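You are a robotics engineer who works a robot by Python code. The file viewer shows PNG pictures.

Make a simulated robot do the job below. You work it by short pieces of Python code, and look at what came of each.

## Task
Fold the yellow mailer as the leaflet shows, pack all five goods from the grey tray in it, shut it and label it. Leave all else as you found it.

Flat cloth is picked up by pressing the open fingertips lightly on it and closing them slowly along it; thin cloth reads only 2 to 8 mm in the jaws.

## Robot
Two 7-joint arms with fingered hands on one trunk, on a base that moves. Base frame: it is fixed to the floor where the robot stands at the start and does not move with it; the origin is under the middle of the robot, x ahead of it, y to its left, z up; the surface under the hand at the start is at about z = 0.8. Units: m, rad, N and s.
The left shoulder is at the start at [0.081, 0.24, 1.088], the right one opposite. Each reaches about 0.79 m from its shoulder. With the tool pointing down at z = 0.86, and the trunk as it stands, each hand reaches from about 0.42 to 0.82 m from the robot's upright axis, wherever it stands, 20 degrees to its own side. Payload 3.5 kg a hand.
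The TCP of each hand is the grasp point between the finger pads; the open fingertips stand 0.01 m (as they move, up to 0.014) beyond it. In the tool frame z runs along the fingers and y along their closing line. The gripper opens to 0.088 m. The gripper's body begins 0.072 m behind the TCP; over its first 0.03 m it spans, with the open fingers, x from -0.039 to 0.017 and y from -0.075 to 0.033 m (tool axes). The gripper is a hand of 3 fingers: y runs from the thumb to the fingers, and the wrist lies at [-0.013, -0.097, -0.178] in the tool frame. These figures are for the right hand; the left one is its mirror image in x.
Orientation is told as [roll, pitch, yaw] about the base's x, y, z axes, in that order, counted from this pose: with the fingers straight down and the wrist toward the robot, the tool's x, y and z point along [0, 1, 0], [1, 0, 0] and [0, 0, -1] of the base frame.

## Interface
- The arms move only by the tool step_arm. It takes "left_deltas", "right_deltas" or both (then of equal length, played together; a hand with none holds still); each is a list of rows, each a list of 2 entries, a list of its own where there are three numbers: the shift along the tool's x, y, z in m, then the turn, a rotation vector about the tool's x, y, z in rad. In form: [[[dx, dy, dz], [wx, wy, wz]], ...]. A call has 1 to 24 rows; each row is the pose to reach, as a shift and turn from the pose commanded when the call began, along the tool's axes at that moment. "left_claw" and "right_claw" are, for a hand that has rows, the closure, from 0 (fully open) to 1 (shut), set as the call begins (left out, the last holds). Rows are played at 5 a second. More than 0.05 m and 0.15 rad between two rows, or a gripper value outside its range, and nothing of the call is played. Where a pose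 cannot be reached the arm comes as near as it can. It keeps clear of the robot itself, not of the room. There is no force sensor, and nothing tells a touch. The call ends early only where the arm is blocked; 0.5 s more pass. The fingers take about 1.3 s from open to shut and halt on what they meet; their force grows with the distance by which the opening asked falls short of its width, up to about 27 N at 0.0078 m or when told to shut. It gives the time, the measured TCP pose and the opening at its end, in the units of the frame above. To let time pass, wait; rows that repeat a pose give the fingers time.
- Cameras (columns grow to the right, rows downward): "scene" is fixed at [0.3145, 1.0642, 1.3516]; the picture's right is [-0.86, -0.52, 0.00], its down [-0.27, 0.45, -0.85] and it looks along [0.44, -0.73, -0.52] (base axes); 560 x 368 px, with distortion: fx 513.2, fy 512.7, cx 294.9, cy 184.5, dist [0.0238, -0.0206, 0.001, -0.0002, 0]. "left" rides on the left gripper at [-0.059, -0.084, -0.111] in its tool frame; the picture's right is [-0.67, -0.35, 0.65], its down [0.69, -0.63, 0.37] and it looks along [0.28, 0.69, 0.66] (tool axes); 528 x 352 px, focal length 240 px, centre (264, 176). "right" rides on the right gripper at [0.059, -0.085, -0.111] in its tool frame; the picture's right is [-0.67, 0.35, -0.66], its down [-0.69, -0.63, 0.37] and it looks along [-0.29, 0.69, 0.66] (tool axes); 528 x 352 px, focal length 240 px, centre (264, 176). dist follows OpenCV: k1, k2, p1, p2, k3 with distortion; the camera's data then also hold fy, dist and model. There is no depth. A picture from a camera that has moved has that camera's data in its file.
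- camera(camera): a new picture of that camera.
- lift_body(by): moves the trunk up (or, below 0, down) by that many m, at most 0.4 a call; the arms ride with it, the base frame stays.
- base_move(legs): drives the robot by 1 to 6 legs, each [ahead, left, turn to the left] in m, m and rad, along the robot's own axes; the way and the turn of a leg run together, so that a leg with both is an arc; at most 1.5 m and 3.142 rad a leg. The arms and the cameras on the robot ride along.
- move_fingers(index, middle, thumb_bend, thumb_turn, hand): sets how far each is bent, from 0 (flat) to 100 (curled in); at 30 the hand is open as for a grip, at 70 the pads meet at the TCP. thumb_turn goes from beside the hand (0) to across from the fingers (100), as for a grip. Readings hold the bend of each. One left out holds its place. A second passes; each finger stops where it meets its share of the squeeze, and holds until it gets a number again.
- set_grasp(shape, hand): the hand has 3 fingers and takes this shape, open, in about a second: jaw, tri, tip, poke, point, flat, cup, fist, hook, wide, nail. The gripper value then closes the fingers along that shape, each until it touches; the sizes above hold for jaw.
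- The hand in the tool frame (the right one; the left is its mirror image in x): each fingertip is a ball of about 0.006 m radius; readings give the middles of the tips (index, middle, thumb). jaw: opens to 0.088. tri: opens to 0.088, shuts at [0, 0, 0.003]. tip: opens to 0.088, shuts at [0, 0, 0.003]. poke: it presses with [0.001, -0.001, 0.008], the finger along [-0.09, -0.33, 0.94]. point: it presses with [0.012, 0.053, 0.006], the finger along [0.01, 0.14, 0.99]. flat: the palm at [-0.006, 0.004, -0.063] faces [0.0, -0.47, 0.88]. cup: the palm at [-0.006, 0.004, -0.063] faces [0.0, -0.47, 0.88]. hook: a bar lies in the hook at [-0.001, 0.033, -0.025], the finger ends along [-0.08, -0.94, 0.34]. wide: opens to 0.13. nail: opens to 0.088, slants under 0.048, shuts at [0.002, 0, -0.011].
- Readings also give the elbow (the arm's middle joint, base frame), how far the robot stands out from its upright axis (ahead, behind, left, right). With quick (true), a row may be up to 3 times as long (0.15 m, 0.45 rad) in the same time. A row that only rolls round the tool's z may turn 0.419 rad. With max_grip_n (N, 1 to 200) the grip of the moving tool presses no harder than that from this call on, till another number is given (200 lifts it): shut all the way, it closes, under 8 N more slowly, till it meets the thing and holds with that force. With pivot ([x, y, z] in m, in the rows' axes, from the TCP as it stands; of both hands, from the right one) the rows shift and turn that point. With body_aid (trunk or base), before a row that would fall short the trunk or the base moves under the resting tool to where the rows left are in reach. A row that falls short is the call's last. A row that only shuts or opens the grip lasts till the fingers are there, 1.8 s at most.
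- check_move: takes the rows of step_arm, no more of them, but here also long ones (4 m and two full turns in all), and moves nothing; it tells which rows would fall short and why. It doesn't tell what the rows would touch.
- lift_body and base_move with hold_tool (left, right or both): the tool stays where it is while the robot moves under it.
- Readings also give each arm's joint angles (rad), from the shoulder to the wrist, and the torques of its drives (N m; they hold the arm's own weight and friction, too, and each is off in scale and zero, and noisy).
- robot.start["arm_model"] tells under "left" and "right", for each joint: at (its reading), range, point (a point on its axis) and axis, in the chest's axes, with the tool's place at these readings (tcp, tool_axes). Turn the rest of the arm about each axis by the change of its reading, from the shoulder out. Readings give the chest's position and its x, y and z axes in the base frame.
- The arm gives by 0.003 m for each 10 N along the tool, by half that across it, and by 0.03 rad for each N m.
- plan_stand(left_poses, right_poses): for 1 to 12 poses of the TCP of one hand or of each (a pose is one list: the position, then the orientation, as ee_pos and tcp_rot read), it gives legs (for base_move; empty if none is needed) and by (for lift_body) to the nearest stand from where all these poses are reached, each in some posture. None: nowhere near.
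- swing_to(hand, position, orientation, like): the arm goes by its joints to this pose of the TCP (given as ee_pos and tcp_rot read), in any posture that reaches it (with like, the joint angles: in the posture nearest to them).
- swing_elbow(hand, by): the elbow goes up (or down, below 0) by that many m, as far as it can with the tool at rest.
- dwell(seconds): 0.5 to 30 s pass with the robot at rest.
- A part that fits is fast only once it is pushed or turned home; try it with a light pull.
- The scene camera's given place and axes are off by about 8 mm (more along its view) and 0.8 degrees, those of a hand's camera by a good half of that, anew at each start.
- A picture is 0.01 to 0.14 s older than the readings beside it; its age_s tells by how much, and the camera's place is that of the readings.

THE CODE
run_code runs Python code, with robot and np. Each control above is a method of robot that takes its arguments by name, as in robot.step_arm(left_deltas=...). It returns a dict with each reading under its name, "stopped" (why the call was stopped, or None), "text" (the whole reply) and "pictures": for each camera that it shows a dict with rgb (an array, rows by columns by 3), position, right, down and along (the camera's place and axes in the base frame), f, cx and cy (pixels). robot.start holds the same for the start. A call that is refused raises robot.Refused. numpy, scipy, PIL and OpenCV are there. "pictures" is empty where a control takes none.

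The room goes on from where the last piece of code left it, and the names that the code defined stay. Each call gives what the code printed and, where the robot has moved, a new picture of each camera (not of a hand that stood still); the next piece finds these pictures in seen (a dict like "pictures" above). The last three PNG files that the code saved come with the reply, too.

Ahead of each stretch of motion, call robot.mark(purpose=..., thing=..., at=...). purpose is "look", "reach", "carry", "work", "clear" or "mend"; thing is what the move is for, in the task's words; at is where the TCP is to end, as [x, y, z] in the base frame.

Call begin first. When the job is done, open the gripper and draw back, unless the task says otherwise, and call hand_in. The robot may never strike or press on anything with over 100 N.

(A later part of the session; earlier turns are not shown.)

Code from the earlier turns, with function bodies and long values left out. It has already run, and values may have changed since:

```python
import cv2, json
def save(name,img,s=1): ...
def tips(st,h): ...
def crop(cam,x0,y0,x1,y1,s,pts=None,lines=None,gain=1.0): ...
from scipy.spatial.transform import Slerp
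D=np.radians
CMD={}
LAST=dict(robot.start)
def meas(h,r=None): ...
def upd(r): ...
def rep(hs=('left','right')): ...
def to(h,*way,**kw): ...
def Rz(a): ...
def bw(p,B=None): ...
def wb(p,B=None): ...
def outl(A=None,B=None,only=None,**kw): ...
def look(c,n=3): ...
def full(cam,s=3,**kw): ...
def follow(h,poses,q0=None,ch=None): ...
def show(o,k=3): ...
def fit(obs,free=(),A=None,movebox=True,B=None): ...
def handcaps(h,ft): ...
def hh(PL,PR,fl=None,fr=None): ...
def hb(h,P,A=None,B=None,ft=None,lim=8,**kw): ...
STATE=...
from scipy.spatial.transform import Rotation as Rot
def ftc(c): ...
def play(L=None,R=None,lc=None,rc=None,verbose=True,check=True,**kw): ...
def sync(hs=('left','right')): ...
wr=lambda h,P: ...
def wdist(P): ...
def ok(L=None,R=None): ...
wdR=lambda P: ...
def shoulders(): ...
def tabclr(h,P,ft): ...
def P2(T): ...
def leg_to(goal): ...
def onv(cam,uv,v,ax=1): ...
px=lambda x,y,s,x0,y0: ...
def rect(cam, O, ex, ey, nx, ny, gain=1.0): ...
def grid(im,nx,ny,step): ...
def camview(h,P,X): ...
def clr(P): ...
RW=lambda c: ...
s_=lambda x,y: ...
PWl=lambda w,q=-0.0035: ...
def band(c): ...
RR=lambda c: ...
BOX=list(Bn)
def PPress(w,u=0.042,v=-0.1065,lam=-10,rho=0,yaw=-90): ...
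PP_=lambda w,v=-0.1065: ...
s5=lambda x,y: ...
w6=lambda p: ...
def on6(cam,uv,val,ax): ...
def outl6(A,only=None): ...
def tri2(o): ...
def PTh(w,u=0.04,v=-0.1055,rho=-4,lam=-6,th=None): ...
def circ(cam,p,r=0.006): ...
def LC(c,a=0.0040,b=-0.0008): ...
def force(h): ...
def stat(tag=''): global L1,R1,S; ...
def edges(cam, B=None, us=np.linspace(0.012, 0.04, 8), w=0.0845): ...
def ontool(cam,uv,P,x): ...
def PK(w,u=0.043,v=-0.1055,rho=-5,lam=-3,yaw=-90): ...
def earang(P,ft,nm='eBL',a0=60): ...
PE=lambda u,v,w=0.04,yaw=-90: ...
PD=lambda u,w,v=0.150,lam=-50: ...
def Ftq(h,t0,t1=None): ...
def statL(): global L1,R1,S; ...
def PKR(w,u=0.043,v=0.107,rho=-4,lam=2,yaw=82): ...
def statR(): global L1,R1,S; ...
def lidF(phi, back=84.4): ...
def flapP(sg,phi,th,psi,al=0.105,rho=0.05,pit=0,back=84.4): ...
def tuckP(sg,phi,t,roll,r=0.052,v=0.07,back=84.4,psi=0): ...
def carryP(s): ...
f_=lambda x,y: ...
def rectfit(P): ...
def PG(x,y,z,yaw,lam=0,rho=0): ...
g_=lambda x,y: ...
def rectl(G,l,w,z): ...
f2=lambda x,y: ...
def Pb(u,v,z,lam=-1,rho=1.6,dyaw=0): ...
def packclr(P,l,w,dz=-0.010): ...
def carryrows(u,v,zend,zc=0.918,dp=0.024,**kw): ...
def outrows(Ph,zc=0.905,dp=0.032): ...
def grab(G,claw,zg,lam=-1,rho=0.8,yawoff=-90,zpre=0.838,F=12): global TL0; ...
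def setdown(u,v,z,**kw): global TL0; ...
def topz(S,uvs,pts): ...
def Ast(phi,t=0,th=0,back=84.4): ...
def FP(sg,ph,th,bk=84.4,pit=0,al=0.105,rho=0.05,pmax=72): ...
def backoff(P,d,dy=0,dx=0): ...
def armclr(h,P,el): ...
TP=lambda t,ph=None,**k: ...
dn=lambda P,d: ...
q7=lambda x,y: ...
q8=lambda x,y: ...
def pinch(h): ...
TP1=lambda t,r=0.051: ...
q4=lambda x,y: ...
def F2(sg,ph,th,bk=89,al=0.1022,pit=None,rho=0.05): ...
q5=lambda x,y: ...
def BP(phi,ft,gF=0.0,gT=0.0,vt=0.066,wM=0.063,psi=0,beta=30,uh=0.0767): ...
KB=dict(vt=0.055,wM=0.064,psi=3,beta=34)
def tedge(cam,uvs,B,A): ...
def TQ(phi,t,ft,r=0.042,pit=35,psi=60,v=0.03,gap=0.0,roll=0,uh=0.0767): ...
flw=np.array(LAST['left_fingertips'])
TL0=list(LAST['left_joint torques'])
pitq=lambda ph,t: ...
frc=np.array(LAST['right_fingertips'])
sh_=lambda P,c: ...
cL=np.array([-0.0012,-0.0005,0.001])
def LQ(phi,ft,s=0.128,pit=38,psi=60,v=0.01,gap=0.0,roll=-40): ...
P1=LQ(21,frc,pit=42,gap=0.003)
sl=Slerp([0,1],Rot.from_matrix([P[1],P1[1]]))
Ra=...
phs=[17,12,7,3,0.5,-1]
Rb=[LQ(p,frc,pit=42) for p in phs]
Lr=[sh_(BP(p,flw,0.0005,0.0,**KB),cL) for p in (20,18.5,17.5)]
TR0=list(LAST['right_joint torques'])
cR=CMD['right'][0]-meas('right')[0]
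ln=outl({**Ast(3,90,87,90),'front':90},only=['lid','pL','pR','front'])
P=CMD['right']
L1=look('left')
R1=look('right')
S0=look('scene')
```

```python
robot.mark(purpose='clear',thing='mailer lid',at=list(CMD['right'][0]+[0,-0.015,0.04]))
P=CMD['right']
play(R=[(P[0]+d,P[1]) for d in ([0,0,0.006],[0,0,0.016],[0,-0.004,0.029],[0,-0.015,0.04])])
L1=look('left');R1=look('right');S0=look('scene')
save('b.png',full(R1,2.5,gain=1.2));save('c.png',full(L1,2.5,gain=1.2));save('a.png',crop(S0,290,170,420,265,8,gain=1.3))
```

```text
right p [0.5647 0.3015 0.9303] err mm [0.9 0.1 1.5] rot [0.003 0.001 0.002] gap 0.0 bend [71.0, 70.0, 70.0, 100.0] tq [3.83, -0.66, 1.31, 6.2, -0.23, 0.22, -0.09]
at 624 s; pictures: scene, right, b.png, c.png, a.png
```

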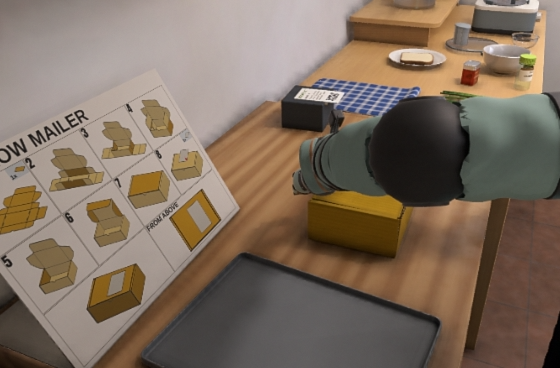

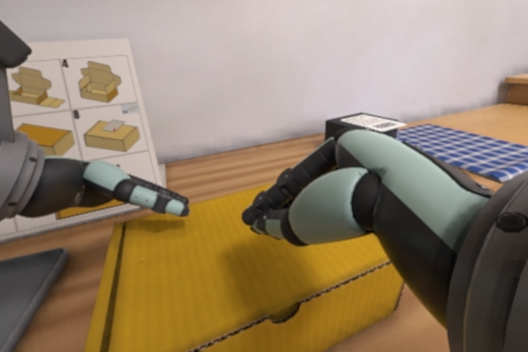

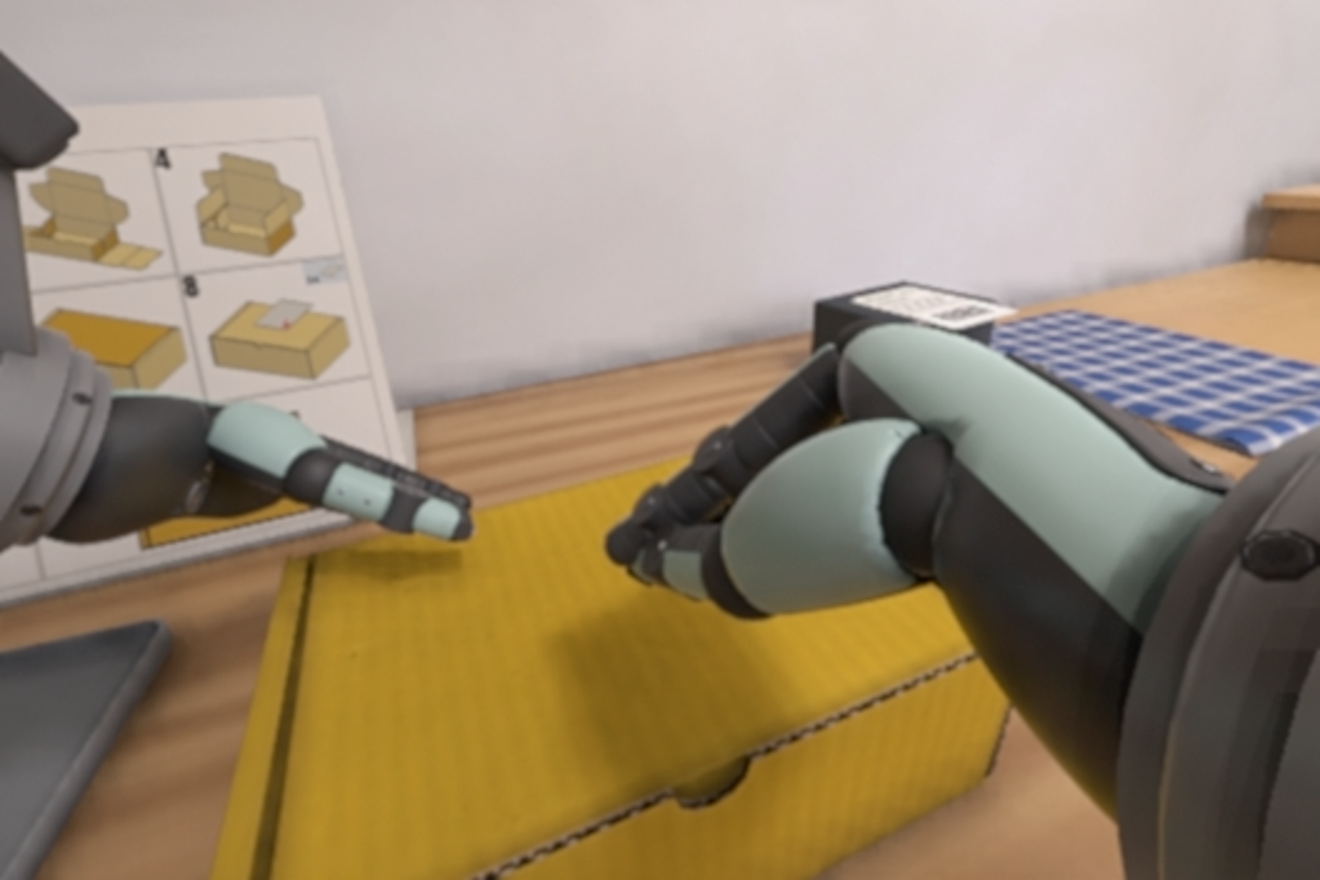

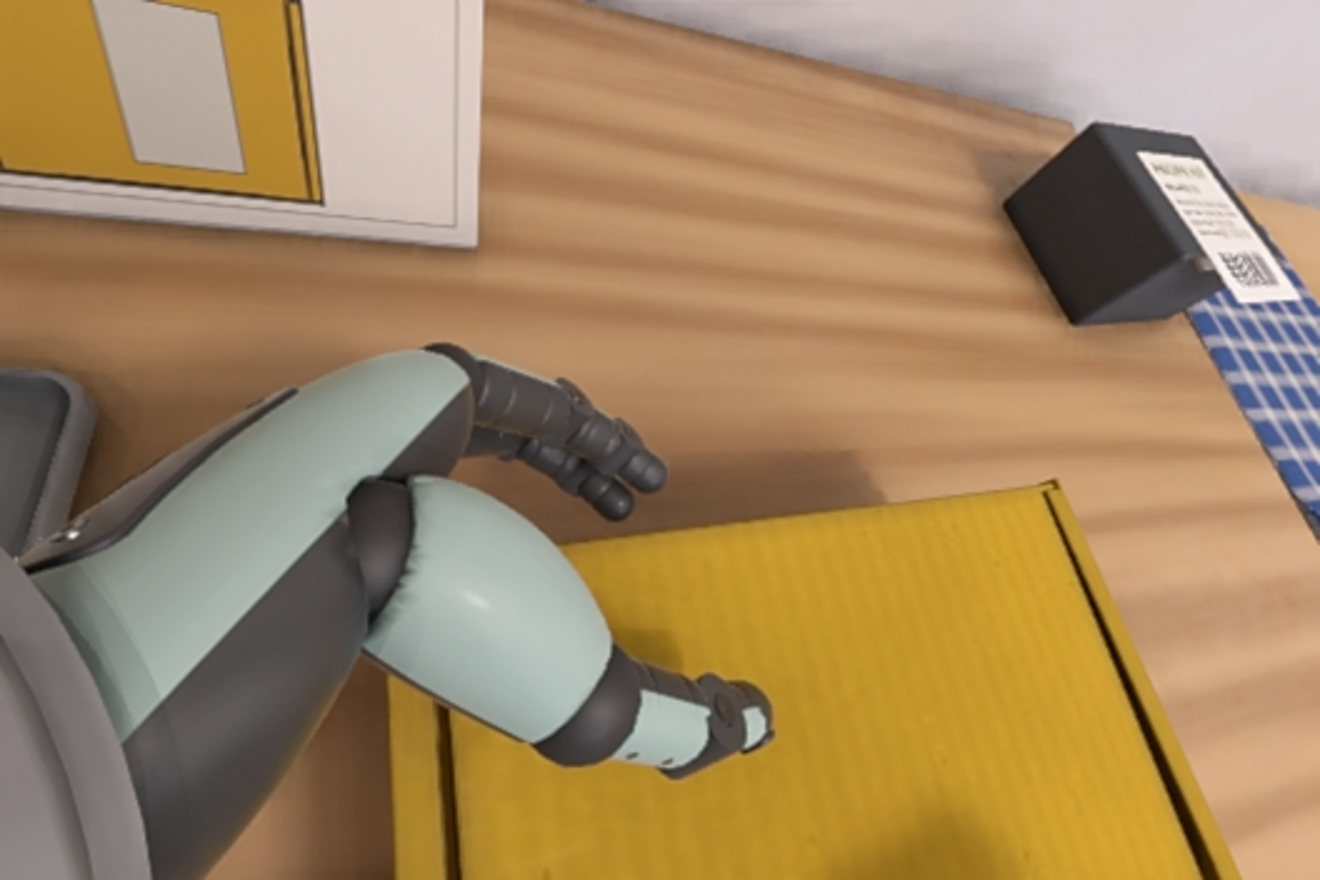

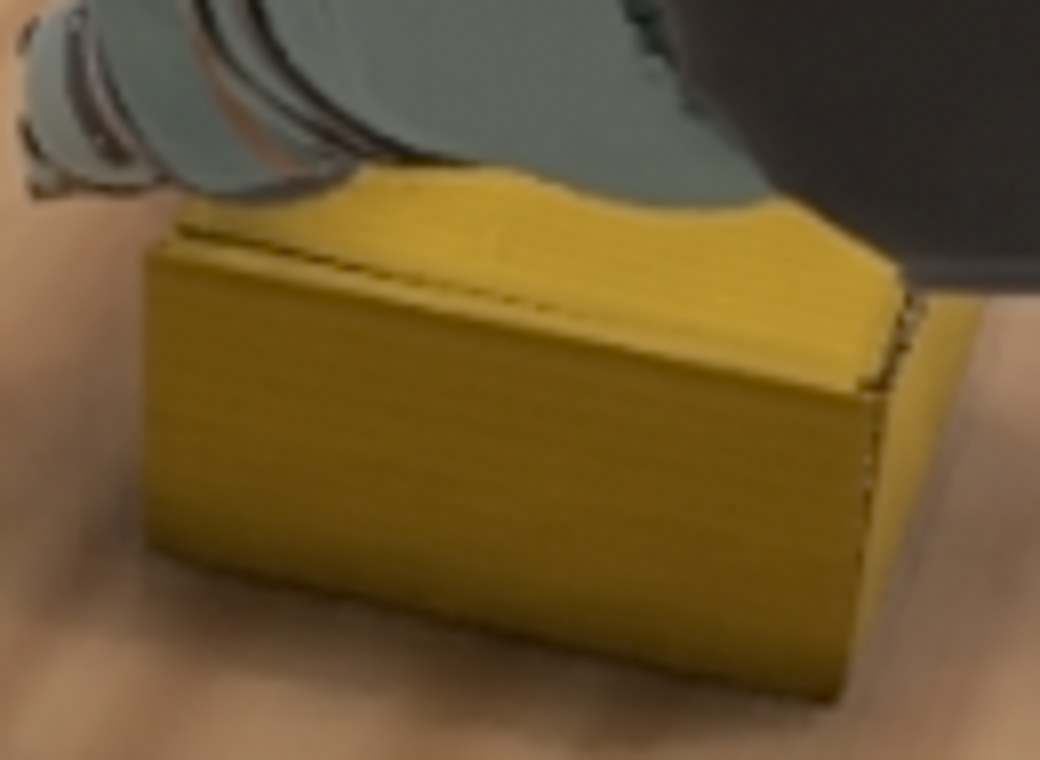

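```python
q8b=lambda x,y:px(x,y,8,290,170)
STATE.update(Ast(-1,88,87,90));STATE['front']=90
obs=[(S0,('front',0),q8b(840,703)),(S0,('front',3),q8b(880,398)),(S0,('sL',1),q8b(146,250)),(S0,('sL',0),q8b(150,545)),(L1,('back',2),g_(1055,481)),(R1,('front',1),g_(990,775)),(R1,('sL',1),g_(287,558))]
B1,A1=fit(obs,(),STATE)
S0=look('scene',8)
save('a.png',crop(S0,150,175,235,262,12));save('b.png',crop(L1,0,0,200,110,6));save('c.png',full(R1,2.5,lines=outl(STATE,B1,only=['lid','front','pL','pR'])))
```

```text
box [0.6115 0.3083] 9.4 {} res [ 1.7 -0.8  0.8  0.4  2.  -0.9  1.4 -0.  -1.6  0.2 -3.9  1.8  3.2 -0.8]
at 627 s; pictures: a.png, b.png, c.png
```

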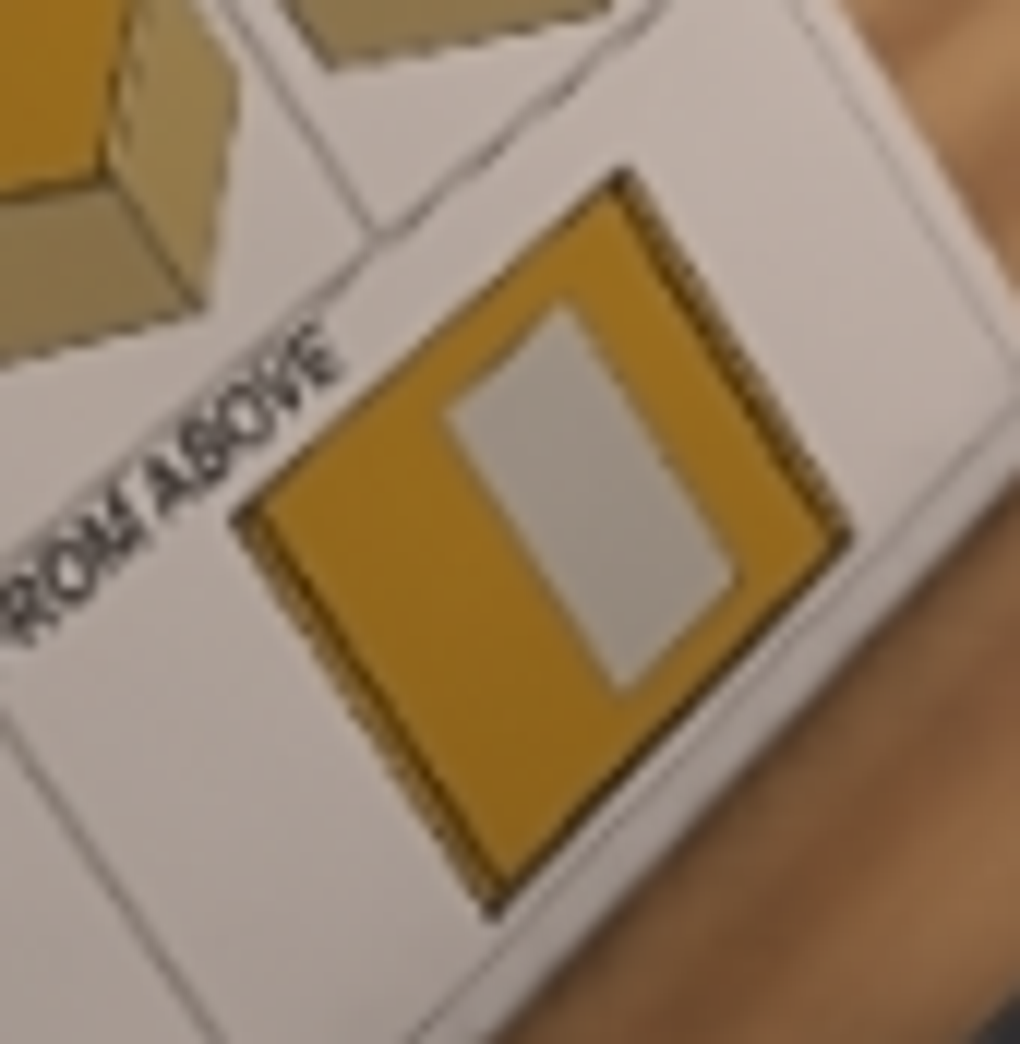

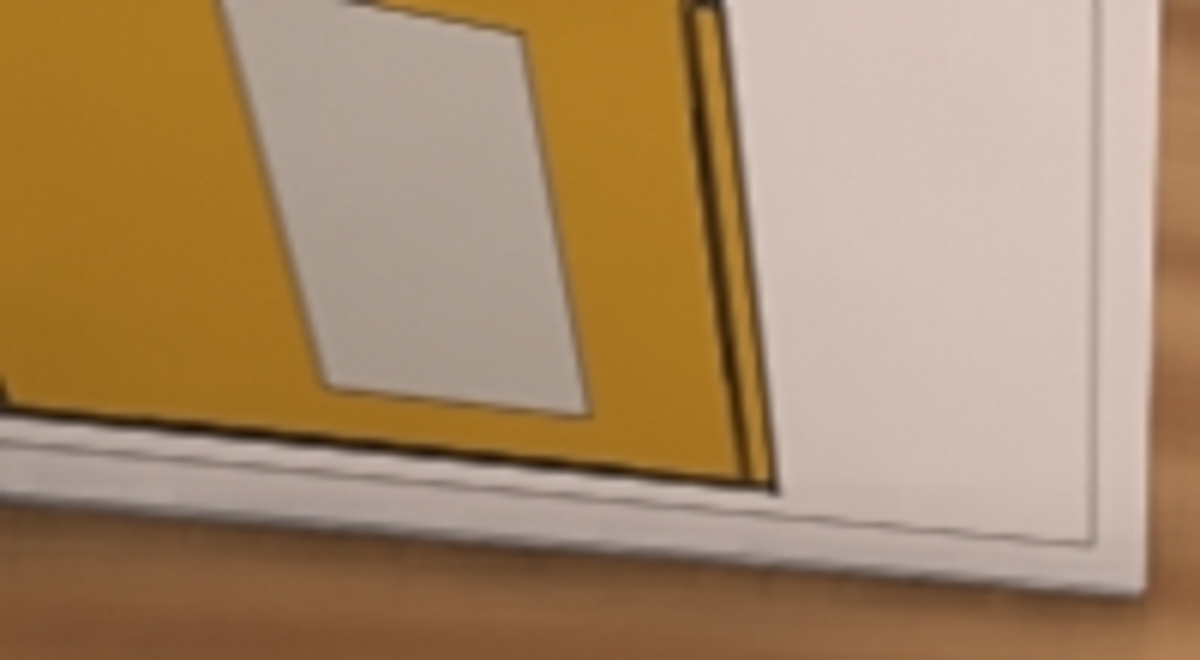

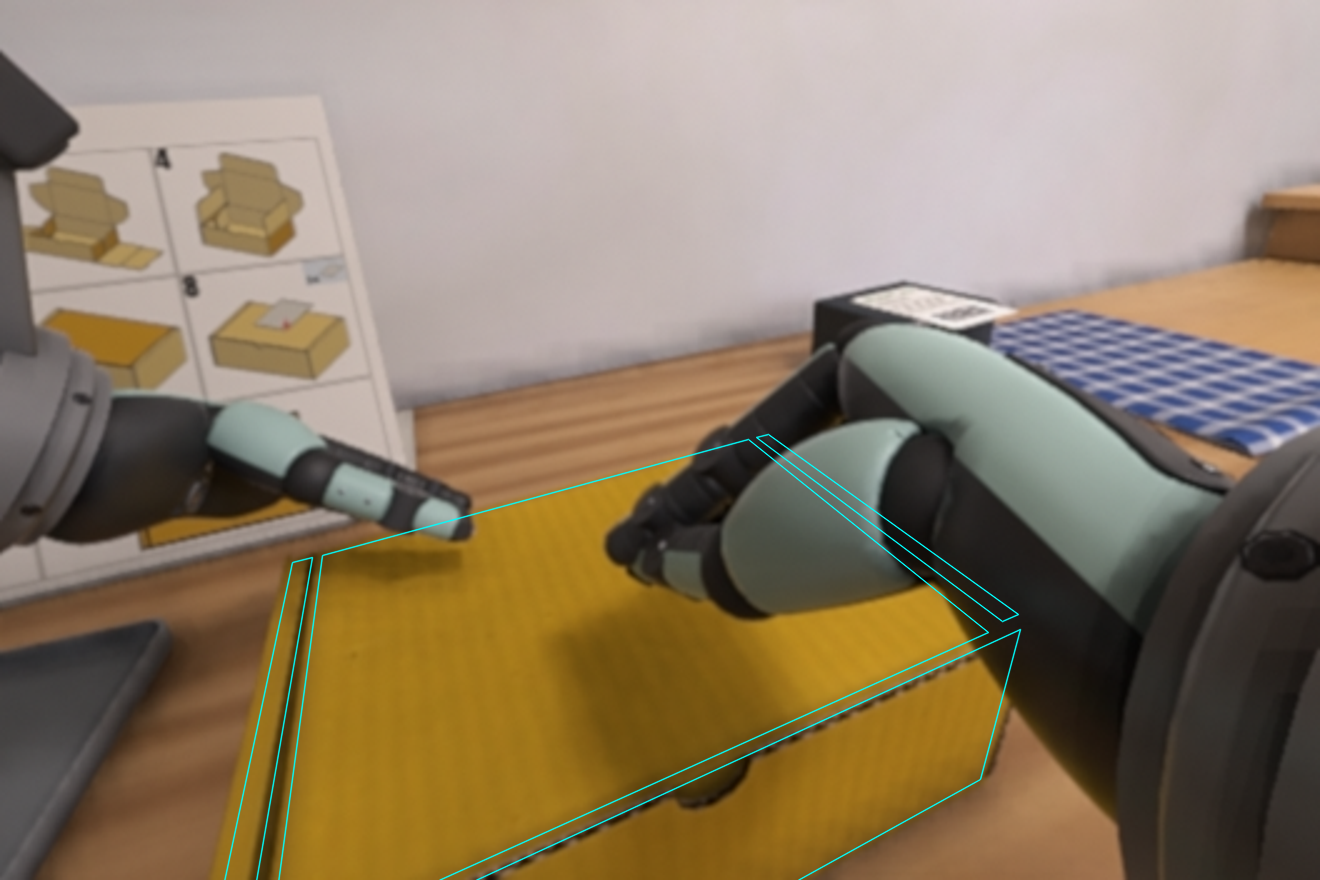

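```python
Hm=cv2.getPerspectiveTransform(np.float32([(235,521),(625,170),(851,535),(493,917)]),np.float32([(0.0784,0.1122),(0.0784,-0.1122),(-0.0784,-0.1122),(-0.0784,0.1122)]))
q=cv2.perspectiveTransform(np.float32([[(442,412),(563,298),(742,578),(622,700)]]),Hm)[0];print(np.round(q,4),q.mean(0))
BOX[:]=B1
LN=np.array([0.8408,-0.0361,0.8745]);LY=13.2
ax=np.array([np.cos(D(LY)),np.sin(D(LY)),0])
def RD(yaw,de):
    z=np.array([np.cos(D(de)),0,-np.sin(D(de))]);y=np.array([np.sin(D(de)),0,np.cos(D(de))]);return Rz(D(yaw))@np.stack([np.cross(y,z),y,z],1)
def PLb(d,de=32,dz=0,yaw=LY):
    R=RD(yaw,de);return (LN+ax*d+[0,0,dz]-0.003*R[:,2],R)
ch0=(np.array([0.1114,0.3043,1.0967]),np.array([[0.9784,-0.0047,-0.2068],[0.005,1.0,0.0009],[0.2068,-0.0019,0.9784]]).T)
for de in (25,32,40):
    P=PLb(0.015,de);w=wr('right',P);print(de,np.round(w,3),round(np.linalg.norm(w-[0.1562,0.0643,1.09]),3),round(wdR(P),3),tabclr('right',P,ftc(0.6)))
Ppre=PLb(-0.03,32,0.062);P=CMD['right'];sl=Slerp([0,1],Rot.from_matrix([P[1],Ppre[1]]));print(np.degrees(Rot.from_matrix(P[1].T@Ppre[1]).magnitude()))
Rr=to('right',(np.array([0.61,0.17,0.945]),sl(0.4).as_matrix()),(np.array([0.73,0.0,0.942]),sl(0.85).as_matrix()),Ppre,dp=0.04)
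print(len(Rr),ok(R=Rr));o=follow('right',Rr);show(o,3);print([armclr('right',a,x[3]) for a,x in zip(Rr,o)],[hb('right',a,STATE,lim=20) for a in Rr])
o2=follow('right',[PLb(-0.03),PLb(0.015)],q0=o[-1][0],ch=ch0);show(o2,1);print(armclr('right',PLb(0.015),o2[-1][3]))
```

```text
[[ 0.0586  0.0167]
 [ 0.0593 -0.0557]
 [-0.0596 -0.0571]
 [-0.0587  0.018 ]] [-0.0001 -0.0195]
25 [ 0.659 -0.092  0.863] 0.573 0.62 21
32 [ 0.659 -0.092  0.888] 0.564 0.608 41
40 [ 0.663 -0.091  0.917] 0.557 0.6 48
61.72968180610536
13 OK
   0 [ 0.41  0.28 -0.69  2.12 -0.06 -1.42  2.1 ] e0.000 m0.39 [0.24 0.01 0.88]
   3 [ 0.35  0.49 -0.5   2.14 -0.05 -1.11  1.77] e0.000 m0.37 [ 0.23 -0.06  0.89]
   6 [ 0.36  0.73 -0.39  1.95 -0.12 -0.68  1.6 ] e0.000 m0.56 [ 0.23 -0.12  0.93]
   9 [ 0.48  0.78 -0.32  1.56 -0.36 -0.2   1.44] e0.000 m0.96 [ 0.26 -0.13  0.96]
   12 [ 0.74  0.63 -0.18  0.97 -0.62  0.3   1.14] e0.000 m0.93 [ 0.33 -0.08  0.97]
[125, 128, 129, 130, 130, 128, 125, 121, 117, 112, 109, 107, 108] [{}, {}, {}, {}, {}, {}, {}, {}, {}, {}, {}, {}, {}]
   0 [ 0.71  0.69 -0.18  1.14 -0.59  0.21  1.22] e0.000 m1.09 [ 0.33 -0.1   0.9 ]
   1 [ 0.9   0.6  -0.15  0.84 -0.64  0.34  1.09] e0.000 m0.80 [ 0.37 -0.06  0.92]
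46
at 629 s; pictures: scene
```

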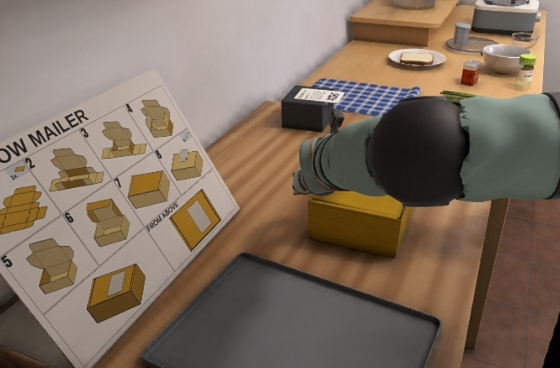

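```python
flc=ftc(1.0)*[-1,1,1]
def WL(u): return 0.0797-0.0175*(0.0767-u)   # top of the lid
def LP(u,v,gap,ft=None,beta=38,psi=5):
    ft=np.array(flc if ft is None else ft)
    z=np.array([0,-1.,0]);y=np.array([1.,0,0]);R=np.stack([np.cross(y,z),y,z],1)
    R=Rot.from_rotvec([0,0,D(psi)]).as_matrix()@Rot.from_rotvec(y*D(beta)).as_matrix()@R
    pts,rad,nm=handcaps('left',ft);k=pts[:,2]>-0.02;q=pts[k]@R.T;c=ft[1]@R.T
    p=np.array([u-c[0],v-c[1],WL(u)+gap-(q[:,2]-rad[k]).min()]);return (bw(p),Rz(BOX[2])@R)
def PRb(tilt,de,u_far=0.0585,v=-0.0195,d=0.100,dz=0.0):
    R=RD(np.degrees(BOX[2]),de);p=np.array([u_far-d*np.cos(D(tilt)),v,WL(u_far)+d*np.sin(D(tilt))+dz]);return (bw(p)-0.003*R[:,2],R)
PLw=LP(0.035,0.085,0.04)
for tilt,de in ((30,32),(15,32),(10,32),(10,40)):
    a=PRb(tilt,de);print(tilt,de,np.round(wb(a[0]),3),hb('right',a,STATE,ft=ftc(1.0),lim=10),hb('right',a,STATE,ft=ftc(0.85),lim=10),hh(PLw,a,flc,ftc(1.0)),hh(LP(0.035,-0.01,0),a,flc,ftc(1.0)),tabclr('right',a,ftc(1.0)))
P=CMD['left'];sl=Slerp([0,1],Rot.from_matrix([P[1],PLw[1]]))
Lr=to('left',(P[0]+[0.004,0.012,0.028],sl(0.3).as_matrix()),PLw,dp=0.02);print(len(Lr),ok(Lr+[LP(0.035,-0.01,0),LP(-0.04,-0.02,0)]),[hb('left',a,STATE,lim=6) for a in Lr],wdist(PLw),wdist(LP(0.035,-0.01,0)))
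```

```text
30 32 [-0.031 -0.02   0.131] {} {} (92, 'th3', 'ix3') (21, 'cam', 'palm') 95
15 32 [-0.041 -0.02   0.107] {} {'lid:th2': 10, 'lid:th3': 10} (98, 'th3', 'ix2') (32, 'th1', 'ix3') 71
10 32 [-0.043 -0.02   0.098] {'front:th2': 9, 'lid:th2': 5, 'lid:th3': 7, 'tuck:th2': 8} {'front:th2': 5, 'front:th3': 9, 'lid:th2': 1, 'lid:th3': 1, 'tuck:th2': 4, 'tuck:th3': 6} (100, 'th3', 'ix2') (35, 'th2', 'ix3') 63
10 40 [-0.042 -0.019  0.099] {'lid:th2': 8, 'lid:th3': 8} {'front:th2': 8, 'lid:th2': 5, 'lid:th3': 2, 'tuck:th2': 6, 'tuck:th3': 8} (99, 'th3', 'ix2') (34, 'th1', 'ix2') 85
5 OK [{}, {}, {}, {}, {}] 0.38032864105762426 0.4265870625403421
at 631 s; pictures: scene
```

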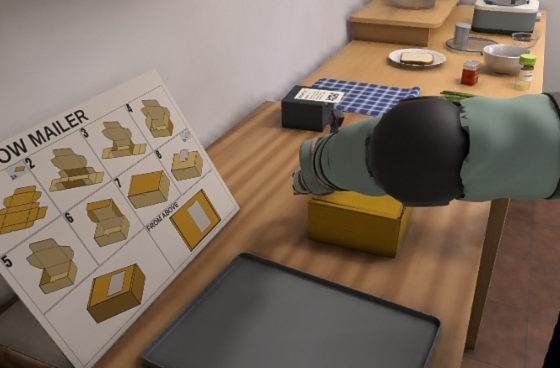

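```python
Ppre=PLb(-0.03,35,0.062);P=CMD['right'];sl=Slerp([0,1],Rot.from_matrix([P[1],Ppre[1]]))
Rr=to('right',(np.array([0.61,0.17,0.945]),sl(0.4).as_matrix()),(np.array([0.73,0.0,0.942]),sl(0.85).as_matrix()),Ppre,dp=0.04)
robot.mark(purpose='reach',thing='label',at=list(PLb(0.015,35)[0]))
play(Lr,Rr,rc=0.6)
print(LAST['left_elbow'],LAST['right_elbow'],LAST['left_joint angles'],LAST['right_joint angles'])
R1=look('right');L1=look('left');S0=look('scene')
LCOR=np.array([(0.8307,0.0011,0.8745),(0.8509,-0.0733,0.8745),(0.9635,-0.0474,0.8745),(0.9424,0.0277,0.8745),(0.8307,0.0011,0.8745)])
save('a.png',full(R1,2.5,lines=[LCOR]));save('b.png',full(L1,2.5,lines=outl(STATE,only=['lid','front','pL','pR'])))
```

```text
left p [0.627  0.3955 0.935 ] err mm [-0.1  2.2  0.9] rot [-0.001 -0.     0.001] gap 0.058 bend [44.0, 43.0, 44.0, 99.0] tq [10.69, 4.94, 6.86, 0.79, -0.29, 0.14, 0.08]
  right p [ 0.8096 -0.0429  0.9365] err mm [ 0.4  0.6 -1.7] rot [ 0.002 -0.003  0.003] gap 0.0315 bend [54.0, 54.0, 55.0, 100.0] tq [7.79, 5.83, 1.6, 7.22, 0.35, 0.03, -0.06]
[0.3521, 0.7524, 1.1037] [0.3276, -0.068, 0.9654] [1.107, 1.089, -1.236, 1.977, 0.501, -0.723, 2.503] [0.723, 0.559, -0.01, 1.018, -1.274, 0.354, 1.632]
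at 635 s; pictures: scene, right, left, a.png, b.png
```

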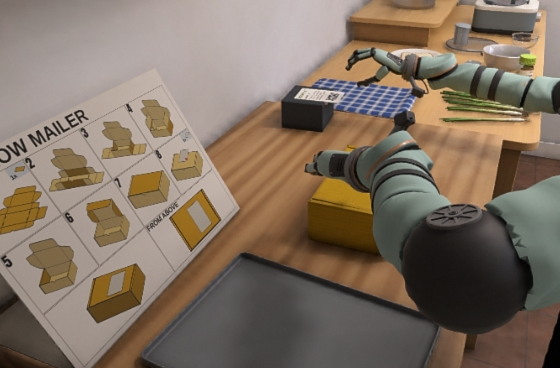

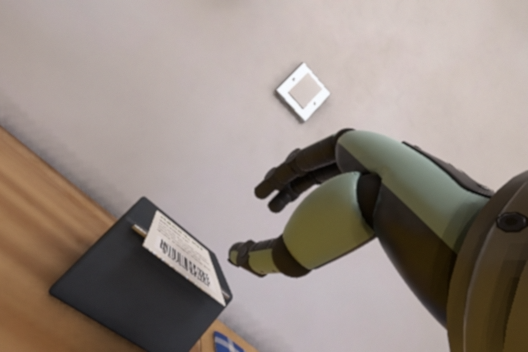

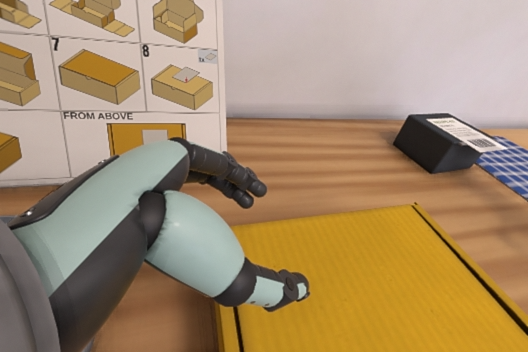

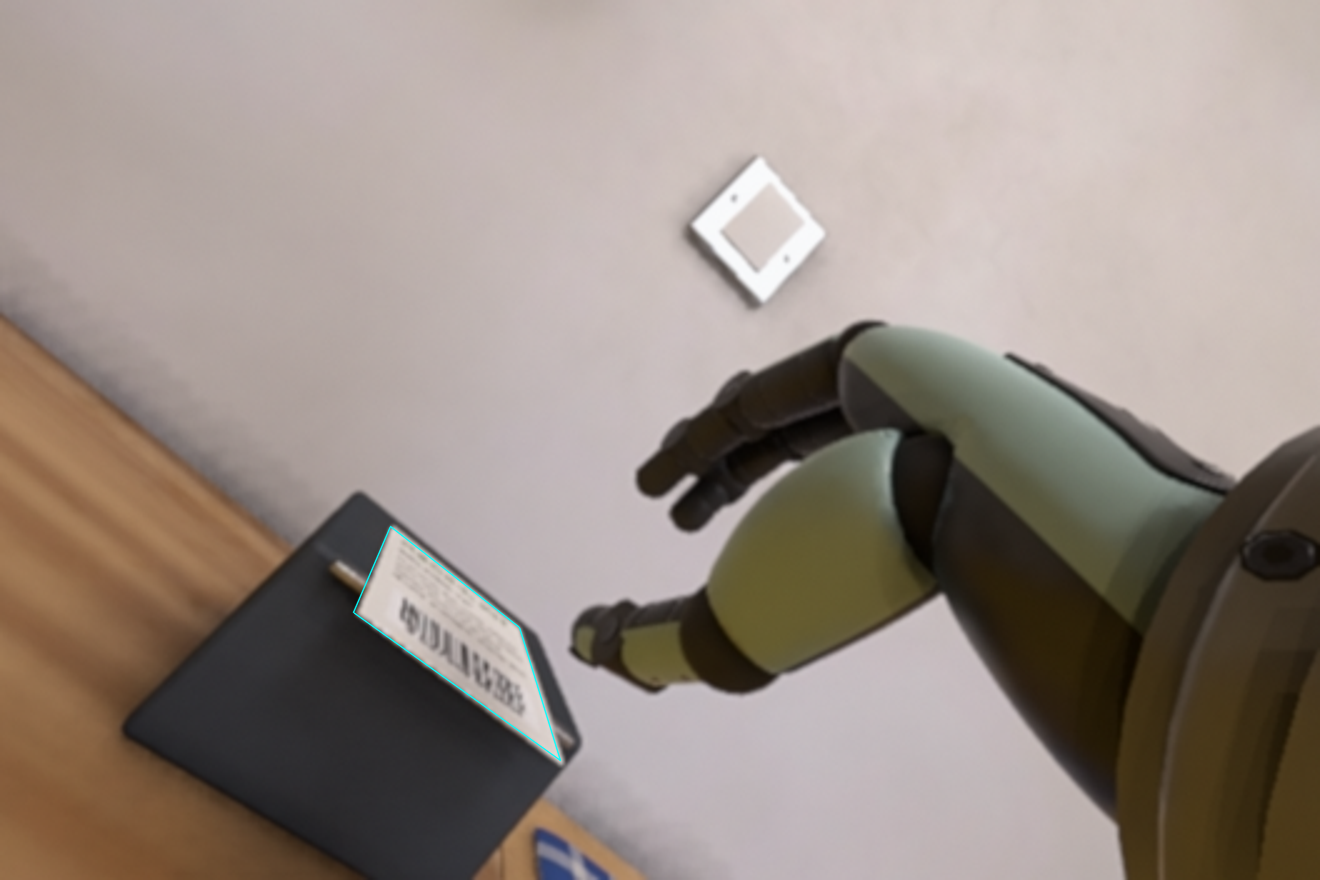

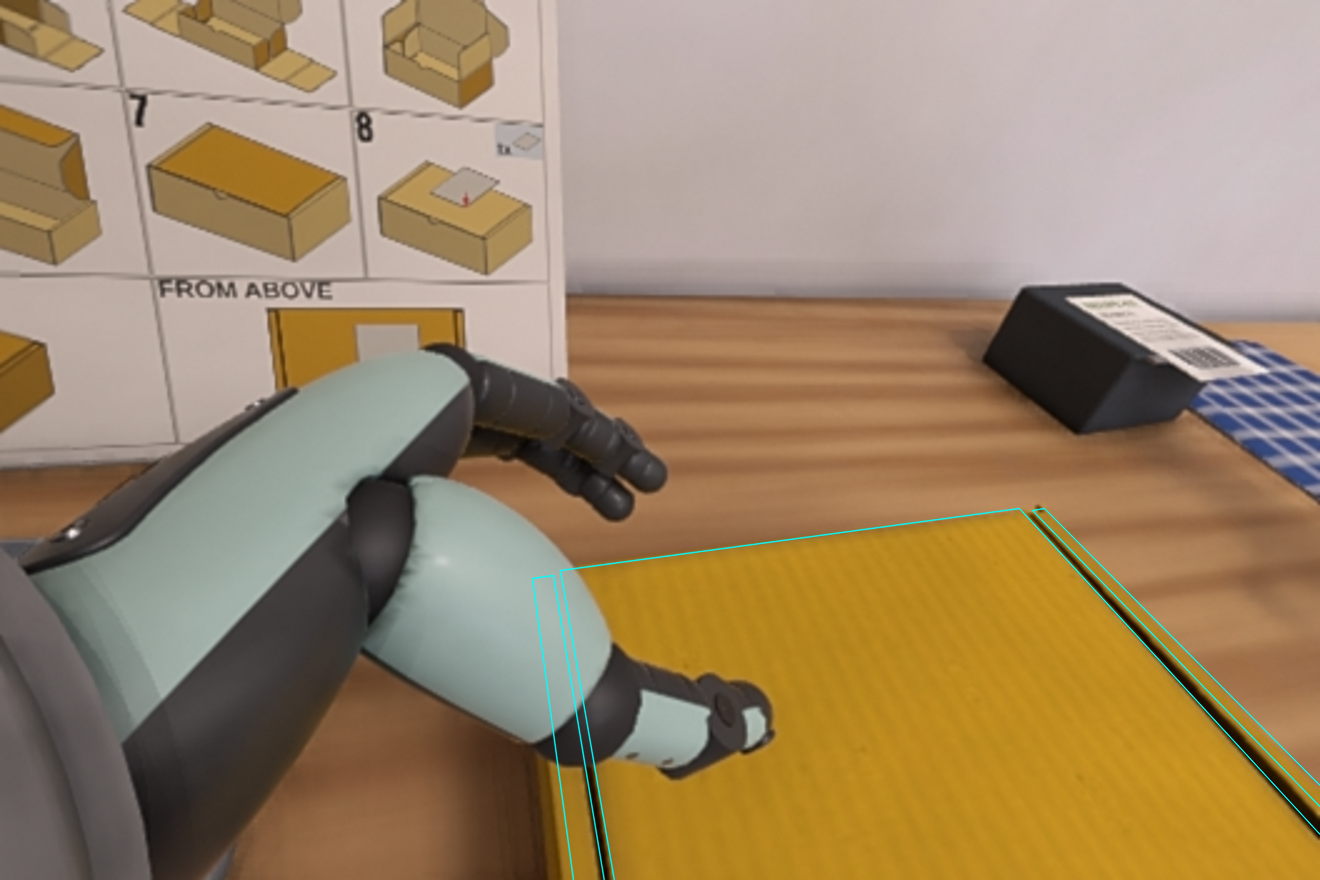

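```python
r=upd(robot.lift_body(by=-0.06,hold_tool='left'));print(r['stopped'],LAST['chest position'],LAST['left_elbow'],LAST['right_elbow'],LAST['right_joint angles'])
CMD['right']=(CMD['right'][0]-[0,0,0.06],CMD['right'][1]);rep();sync();rep();sh,shR=shoulders();print(shR,wdR(PLb(0.015,35)))
R1=look('right');S0=look('scene')
save('a.png',full(R1,2.5,lines=[LCOR],gain=1.4));save('b.png',crop(S0,270,60,430,160,7))
```

```text
None [0.1127, 0.304, 1.0976] [0.3681, 0.7677, 1.0846] [0.3271, -0.1183, 0.9197] [0.721, 0.789, -0.291, 1.192, -0.586, 0.119, 1.386]
  left p [0.6268 0.3954 0.9351] err mm [-0.3  2.1  1. ] rot [-0.001 -0.     0.001] gap 0.058 bend [44.0, 43.0, 44.0, 99.0] tq [10.18, 5.01, 6.69, 0.16, -0.29, 0.1, 0.08]
  right p [ 0.8087 -0.0439  0.88  ] err mm [-0.5 -0.4  1.8] rot [ 0.001  0.002 -0.002] gap 0.0315 bend [54.0, 54.0, 55.0, 100.0] tq [7.64, 6.05, 3.48, 5.11, 0.17, 0.2, -0.12]
  left p [0.6268 0.3954 0.9351] err mm [0. 0. 0.] rot [0. 0. 0.] gap 0.058 bend [44.0, 43.0, 44.0, 99.0] tq [10.18, 5.01, 6.69, 0.16, -0.29, 0.1, 0.08]
  right p [ 0.8087 -0.0439  0.88  ] err mm [0. 0. 0.] rot [0. 0. 0.] gap 0.0315 bend [54.0, 54.0, 55.0, 100.0] tq [7.64, 6.05, 3.48, 5.11, 0.17, 0.2, -0.12]
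[0.1575 0.064  1.0912] 0.5600358330564347
at 637 s; pictures: scene, right, a.png, b.png
```

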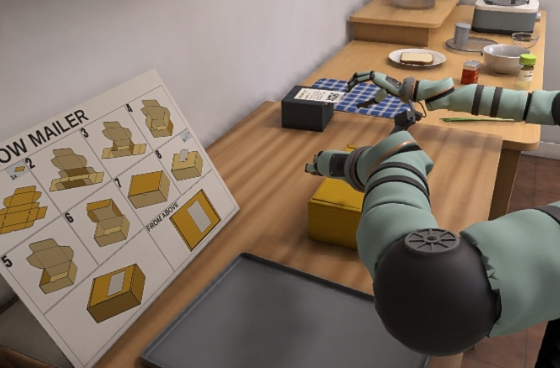

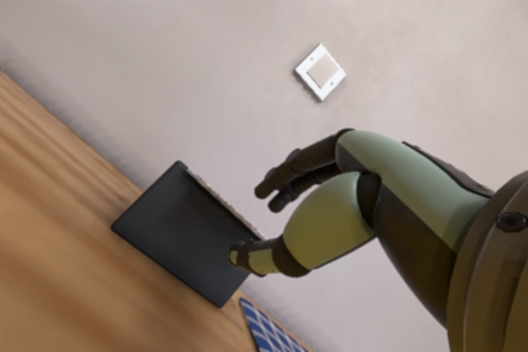

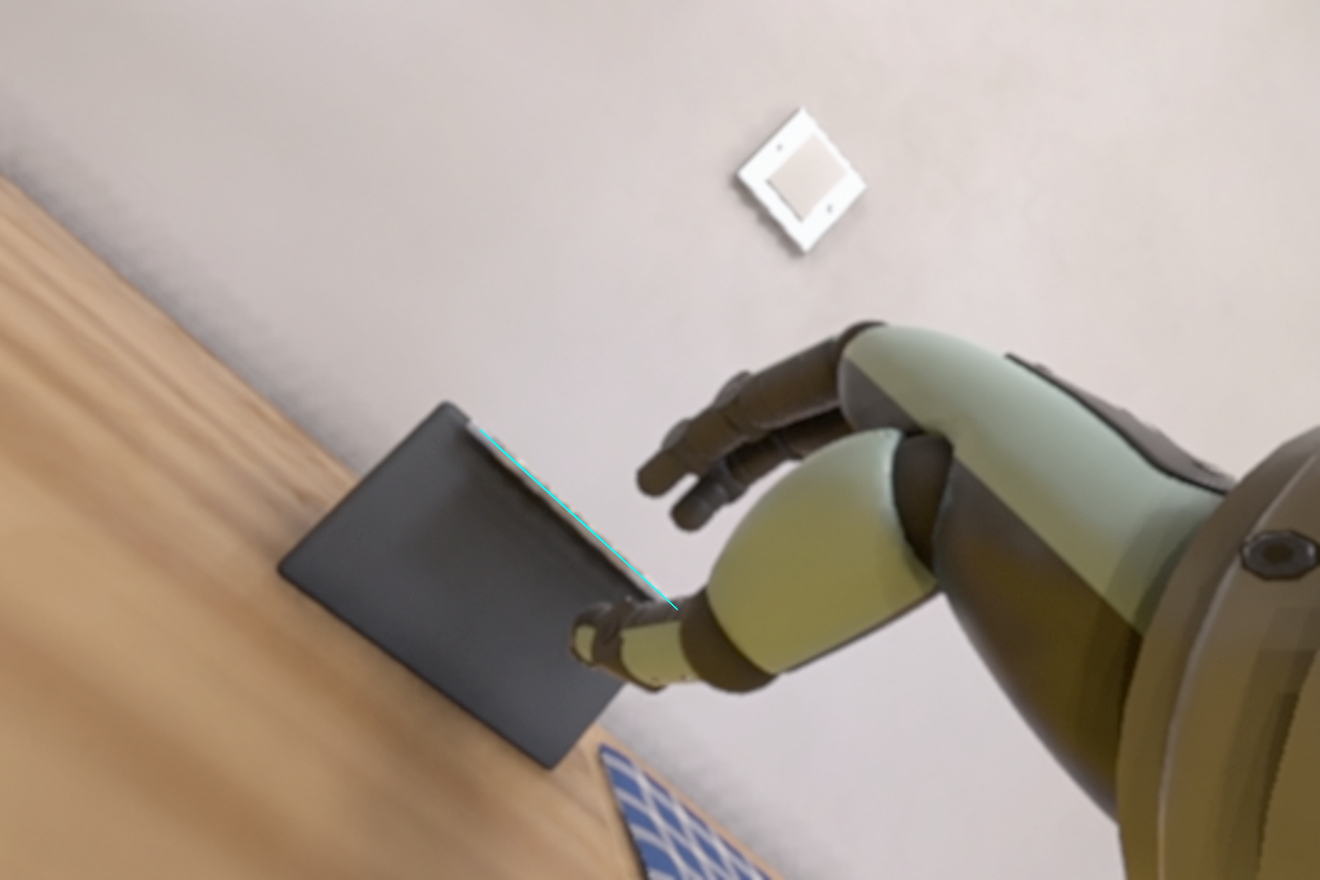

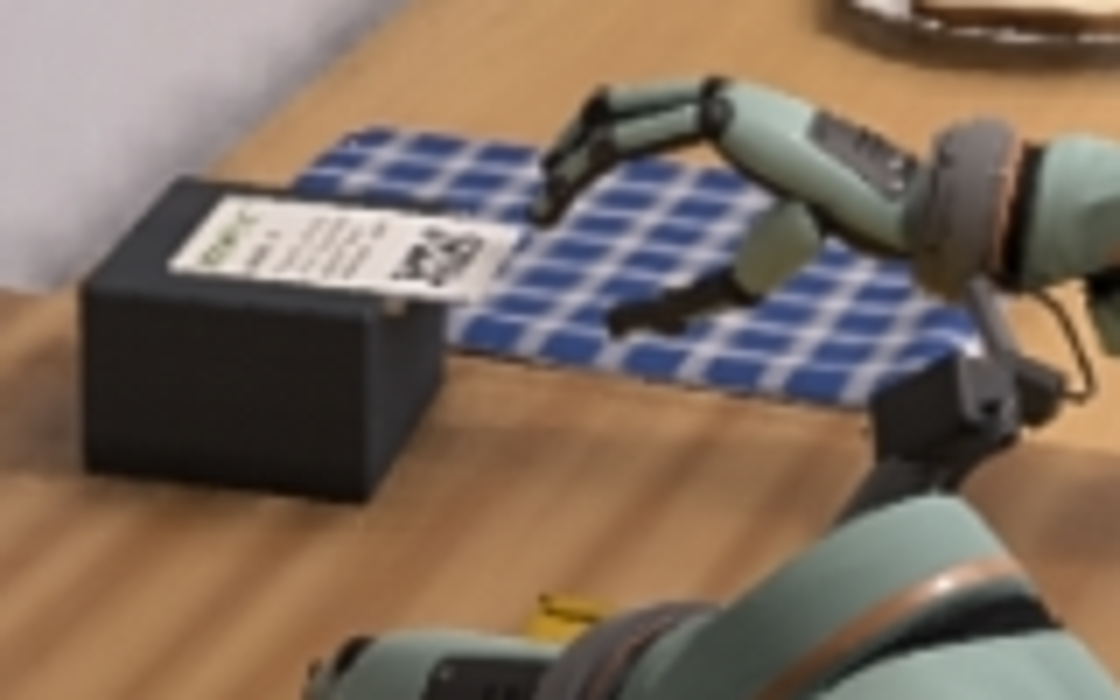

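```python
Pg=PLb(0.016,31)
Rr=to('right',sh_(Pg,np.array([0,0,-0.0008])),n=5);print(ok(R=Rr),tabclr('right',Pg,ftc(0.6)))
play(R=Rr);TR0=list(LAST['right_joint torques'])
tl=lambda:np.round((tips(LAST,'right')-LN)@Rz(D(LY)),4)
print(tl(),LAST['right_elbow'],LAST['right_joint angles'])
R1=look('right');S0=look('scene')
save('a.png',full(R1,2.5,lines=[LCOR],gain=1.4));save('b.png',crop(S0,270,60,430,160,7))
```

```text
OK 38
  right p [ 0.8548 -0.0325  0.8757] err mm [0.9 0.5 0.5] rot [0.    0.001 0.005] gap 0.0315 bend [54.0, 54.0, 55.0, 100.0] tq [8.7, 5.7, 1.94, 5.99, 0.32, 0.32, -0.09]
[[ 0.0299  0.0054  0.0184]
 [ 0.0296 -0.0094  0.0192]
 [ 0.0044  0.0004 -0.0215]] [0.3725, -0.0654, 0.9146] [0.883, 0.606, -0.159, 0.862, -0.562, 0.346, 1.03]
at 639 s; pictures: scene, right, a.png, b.png
```

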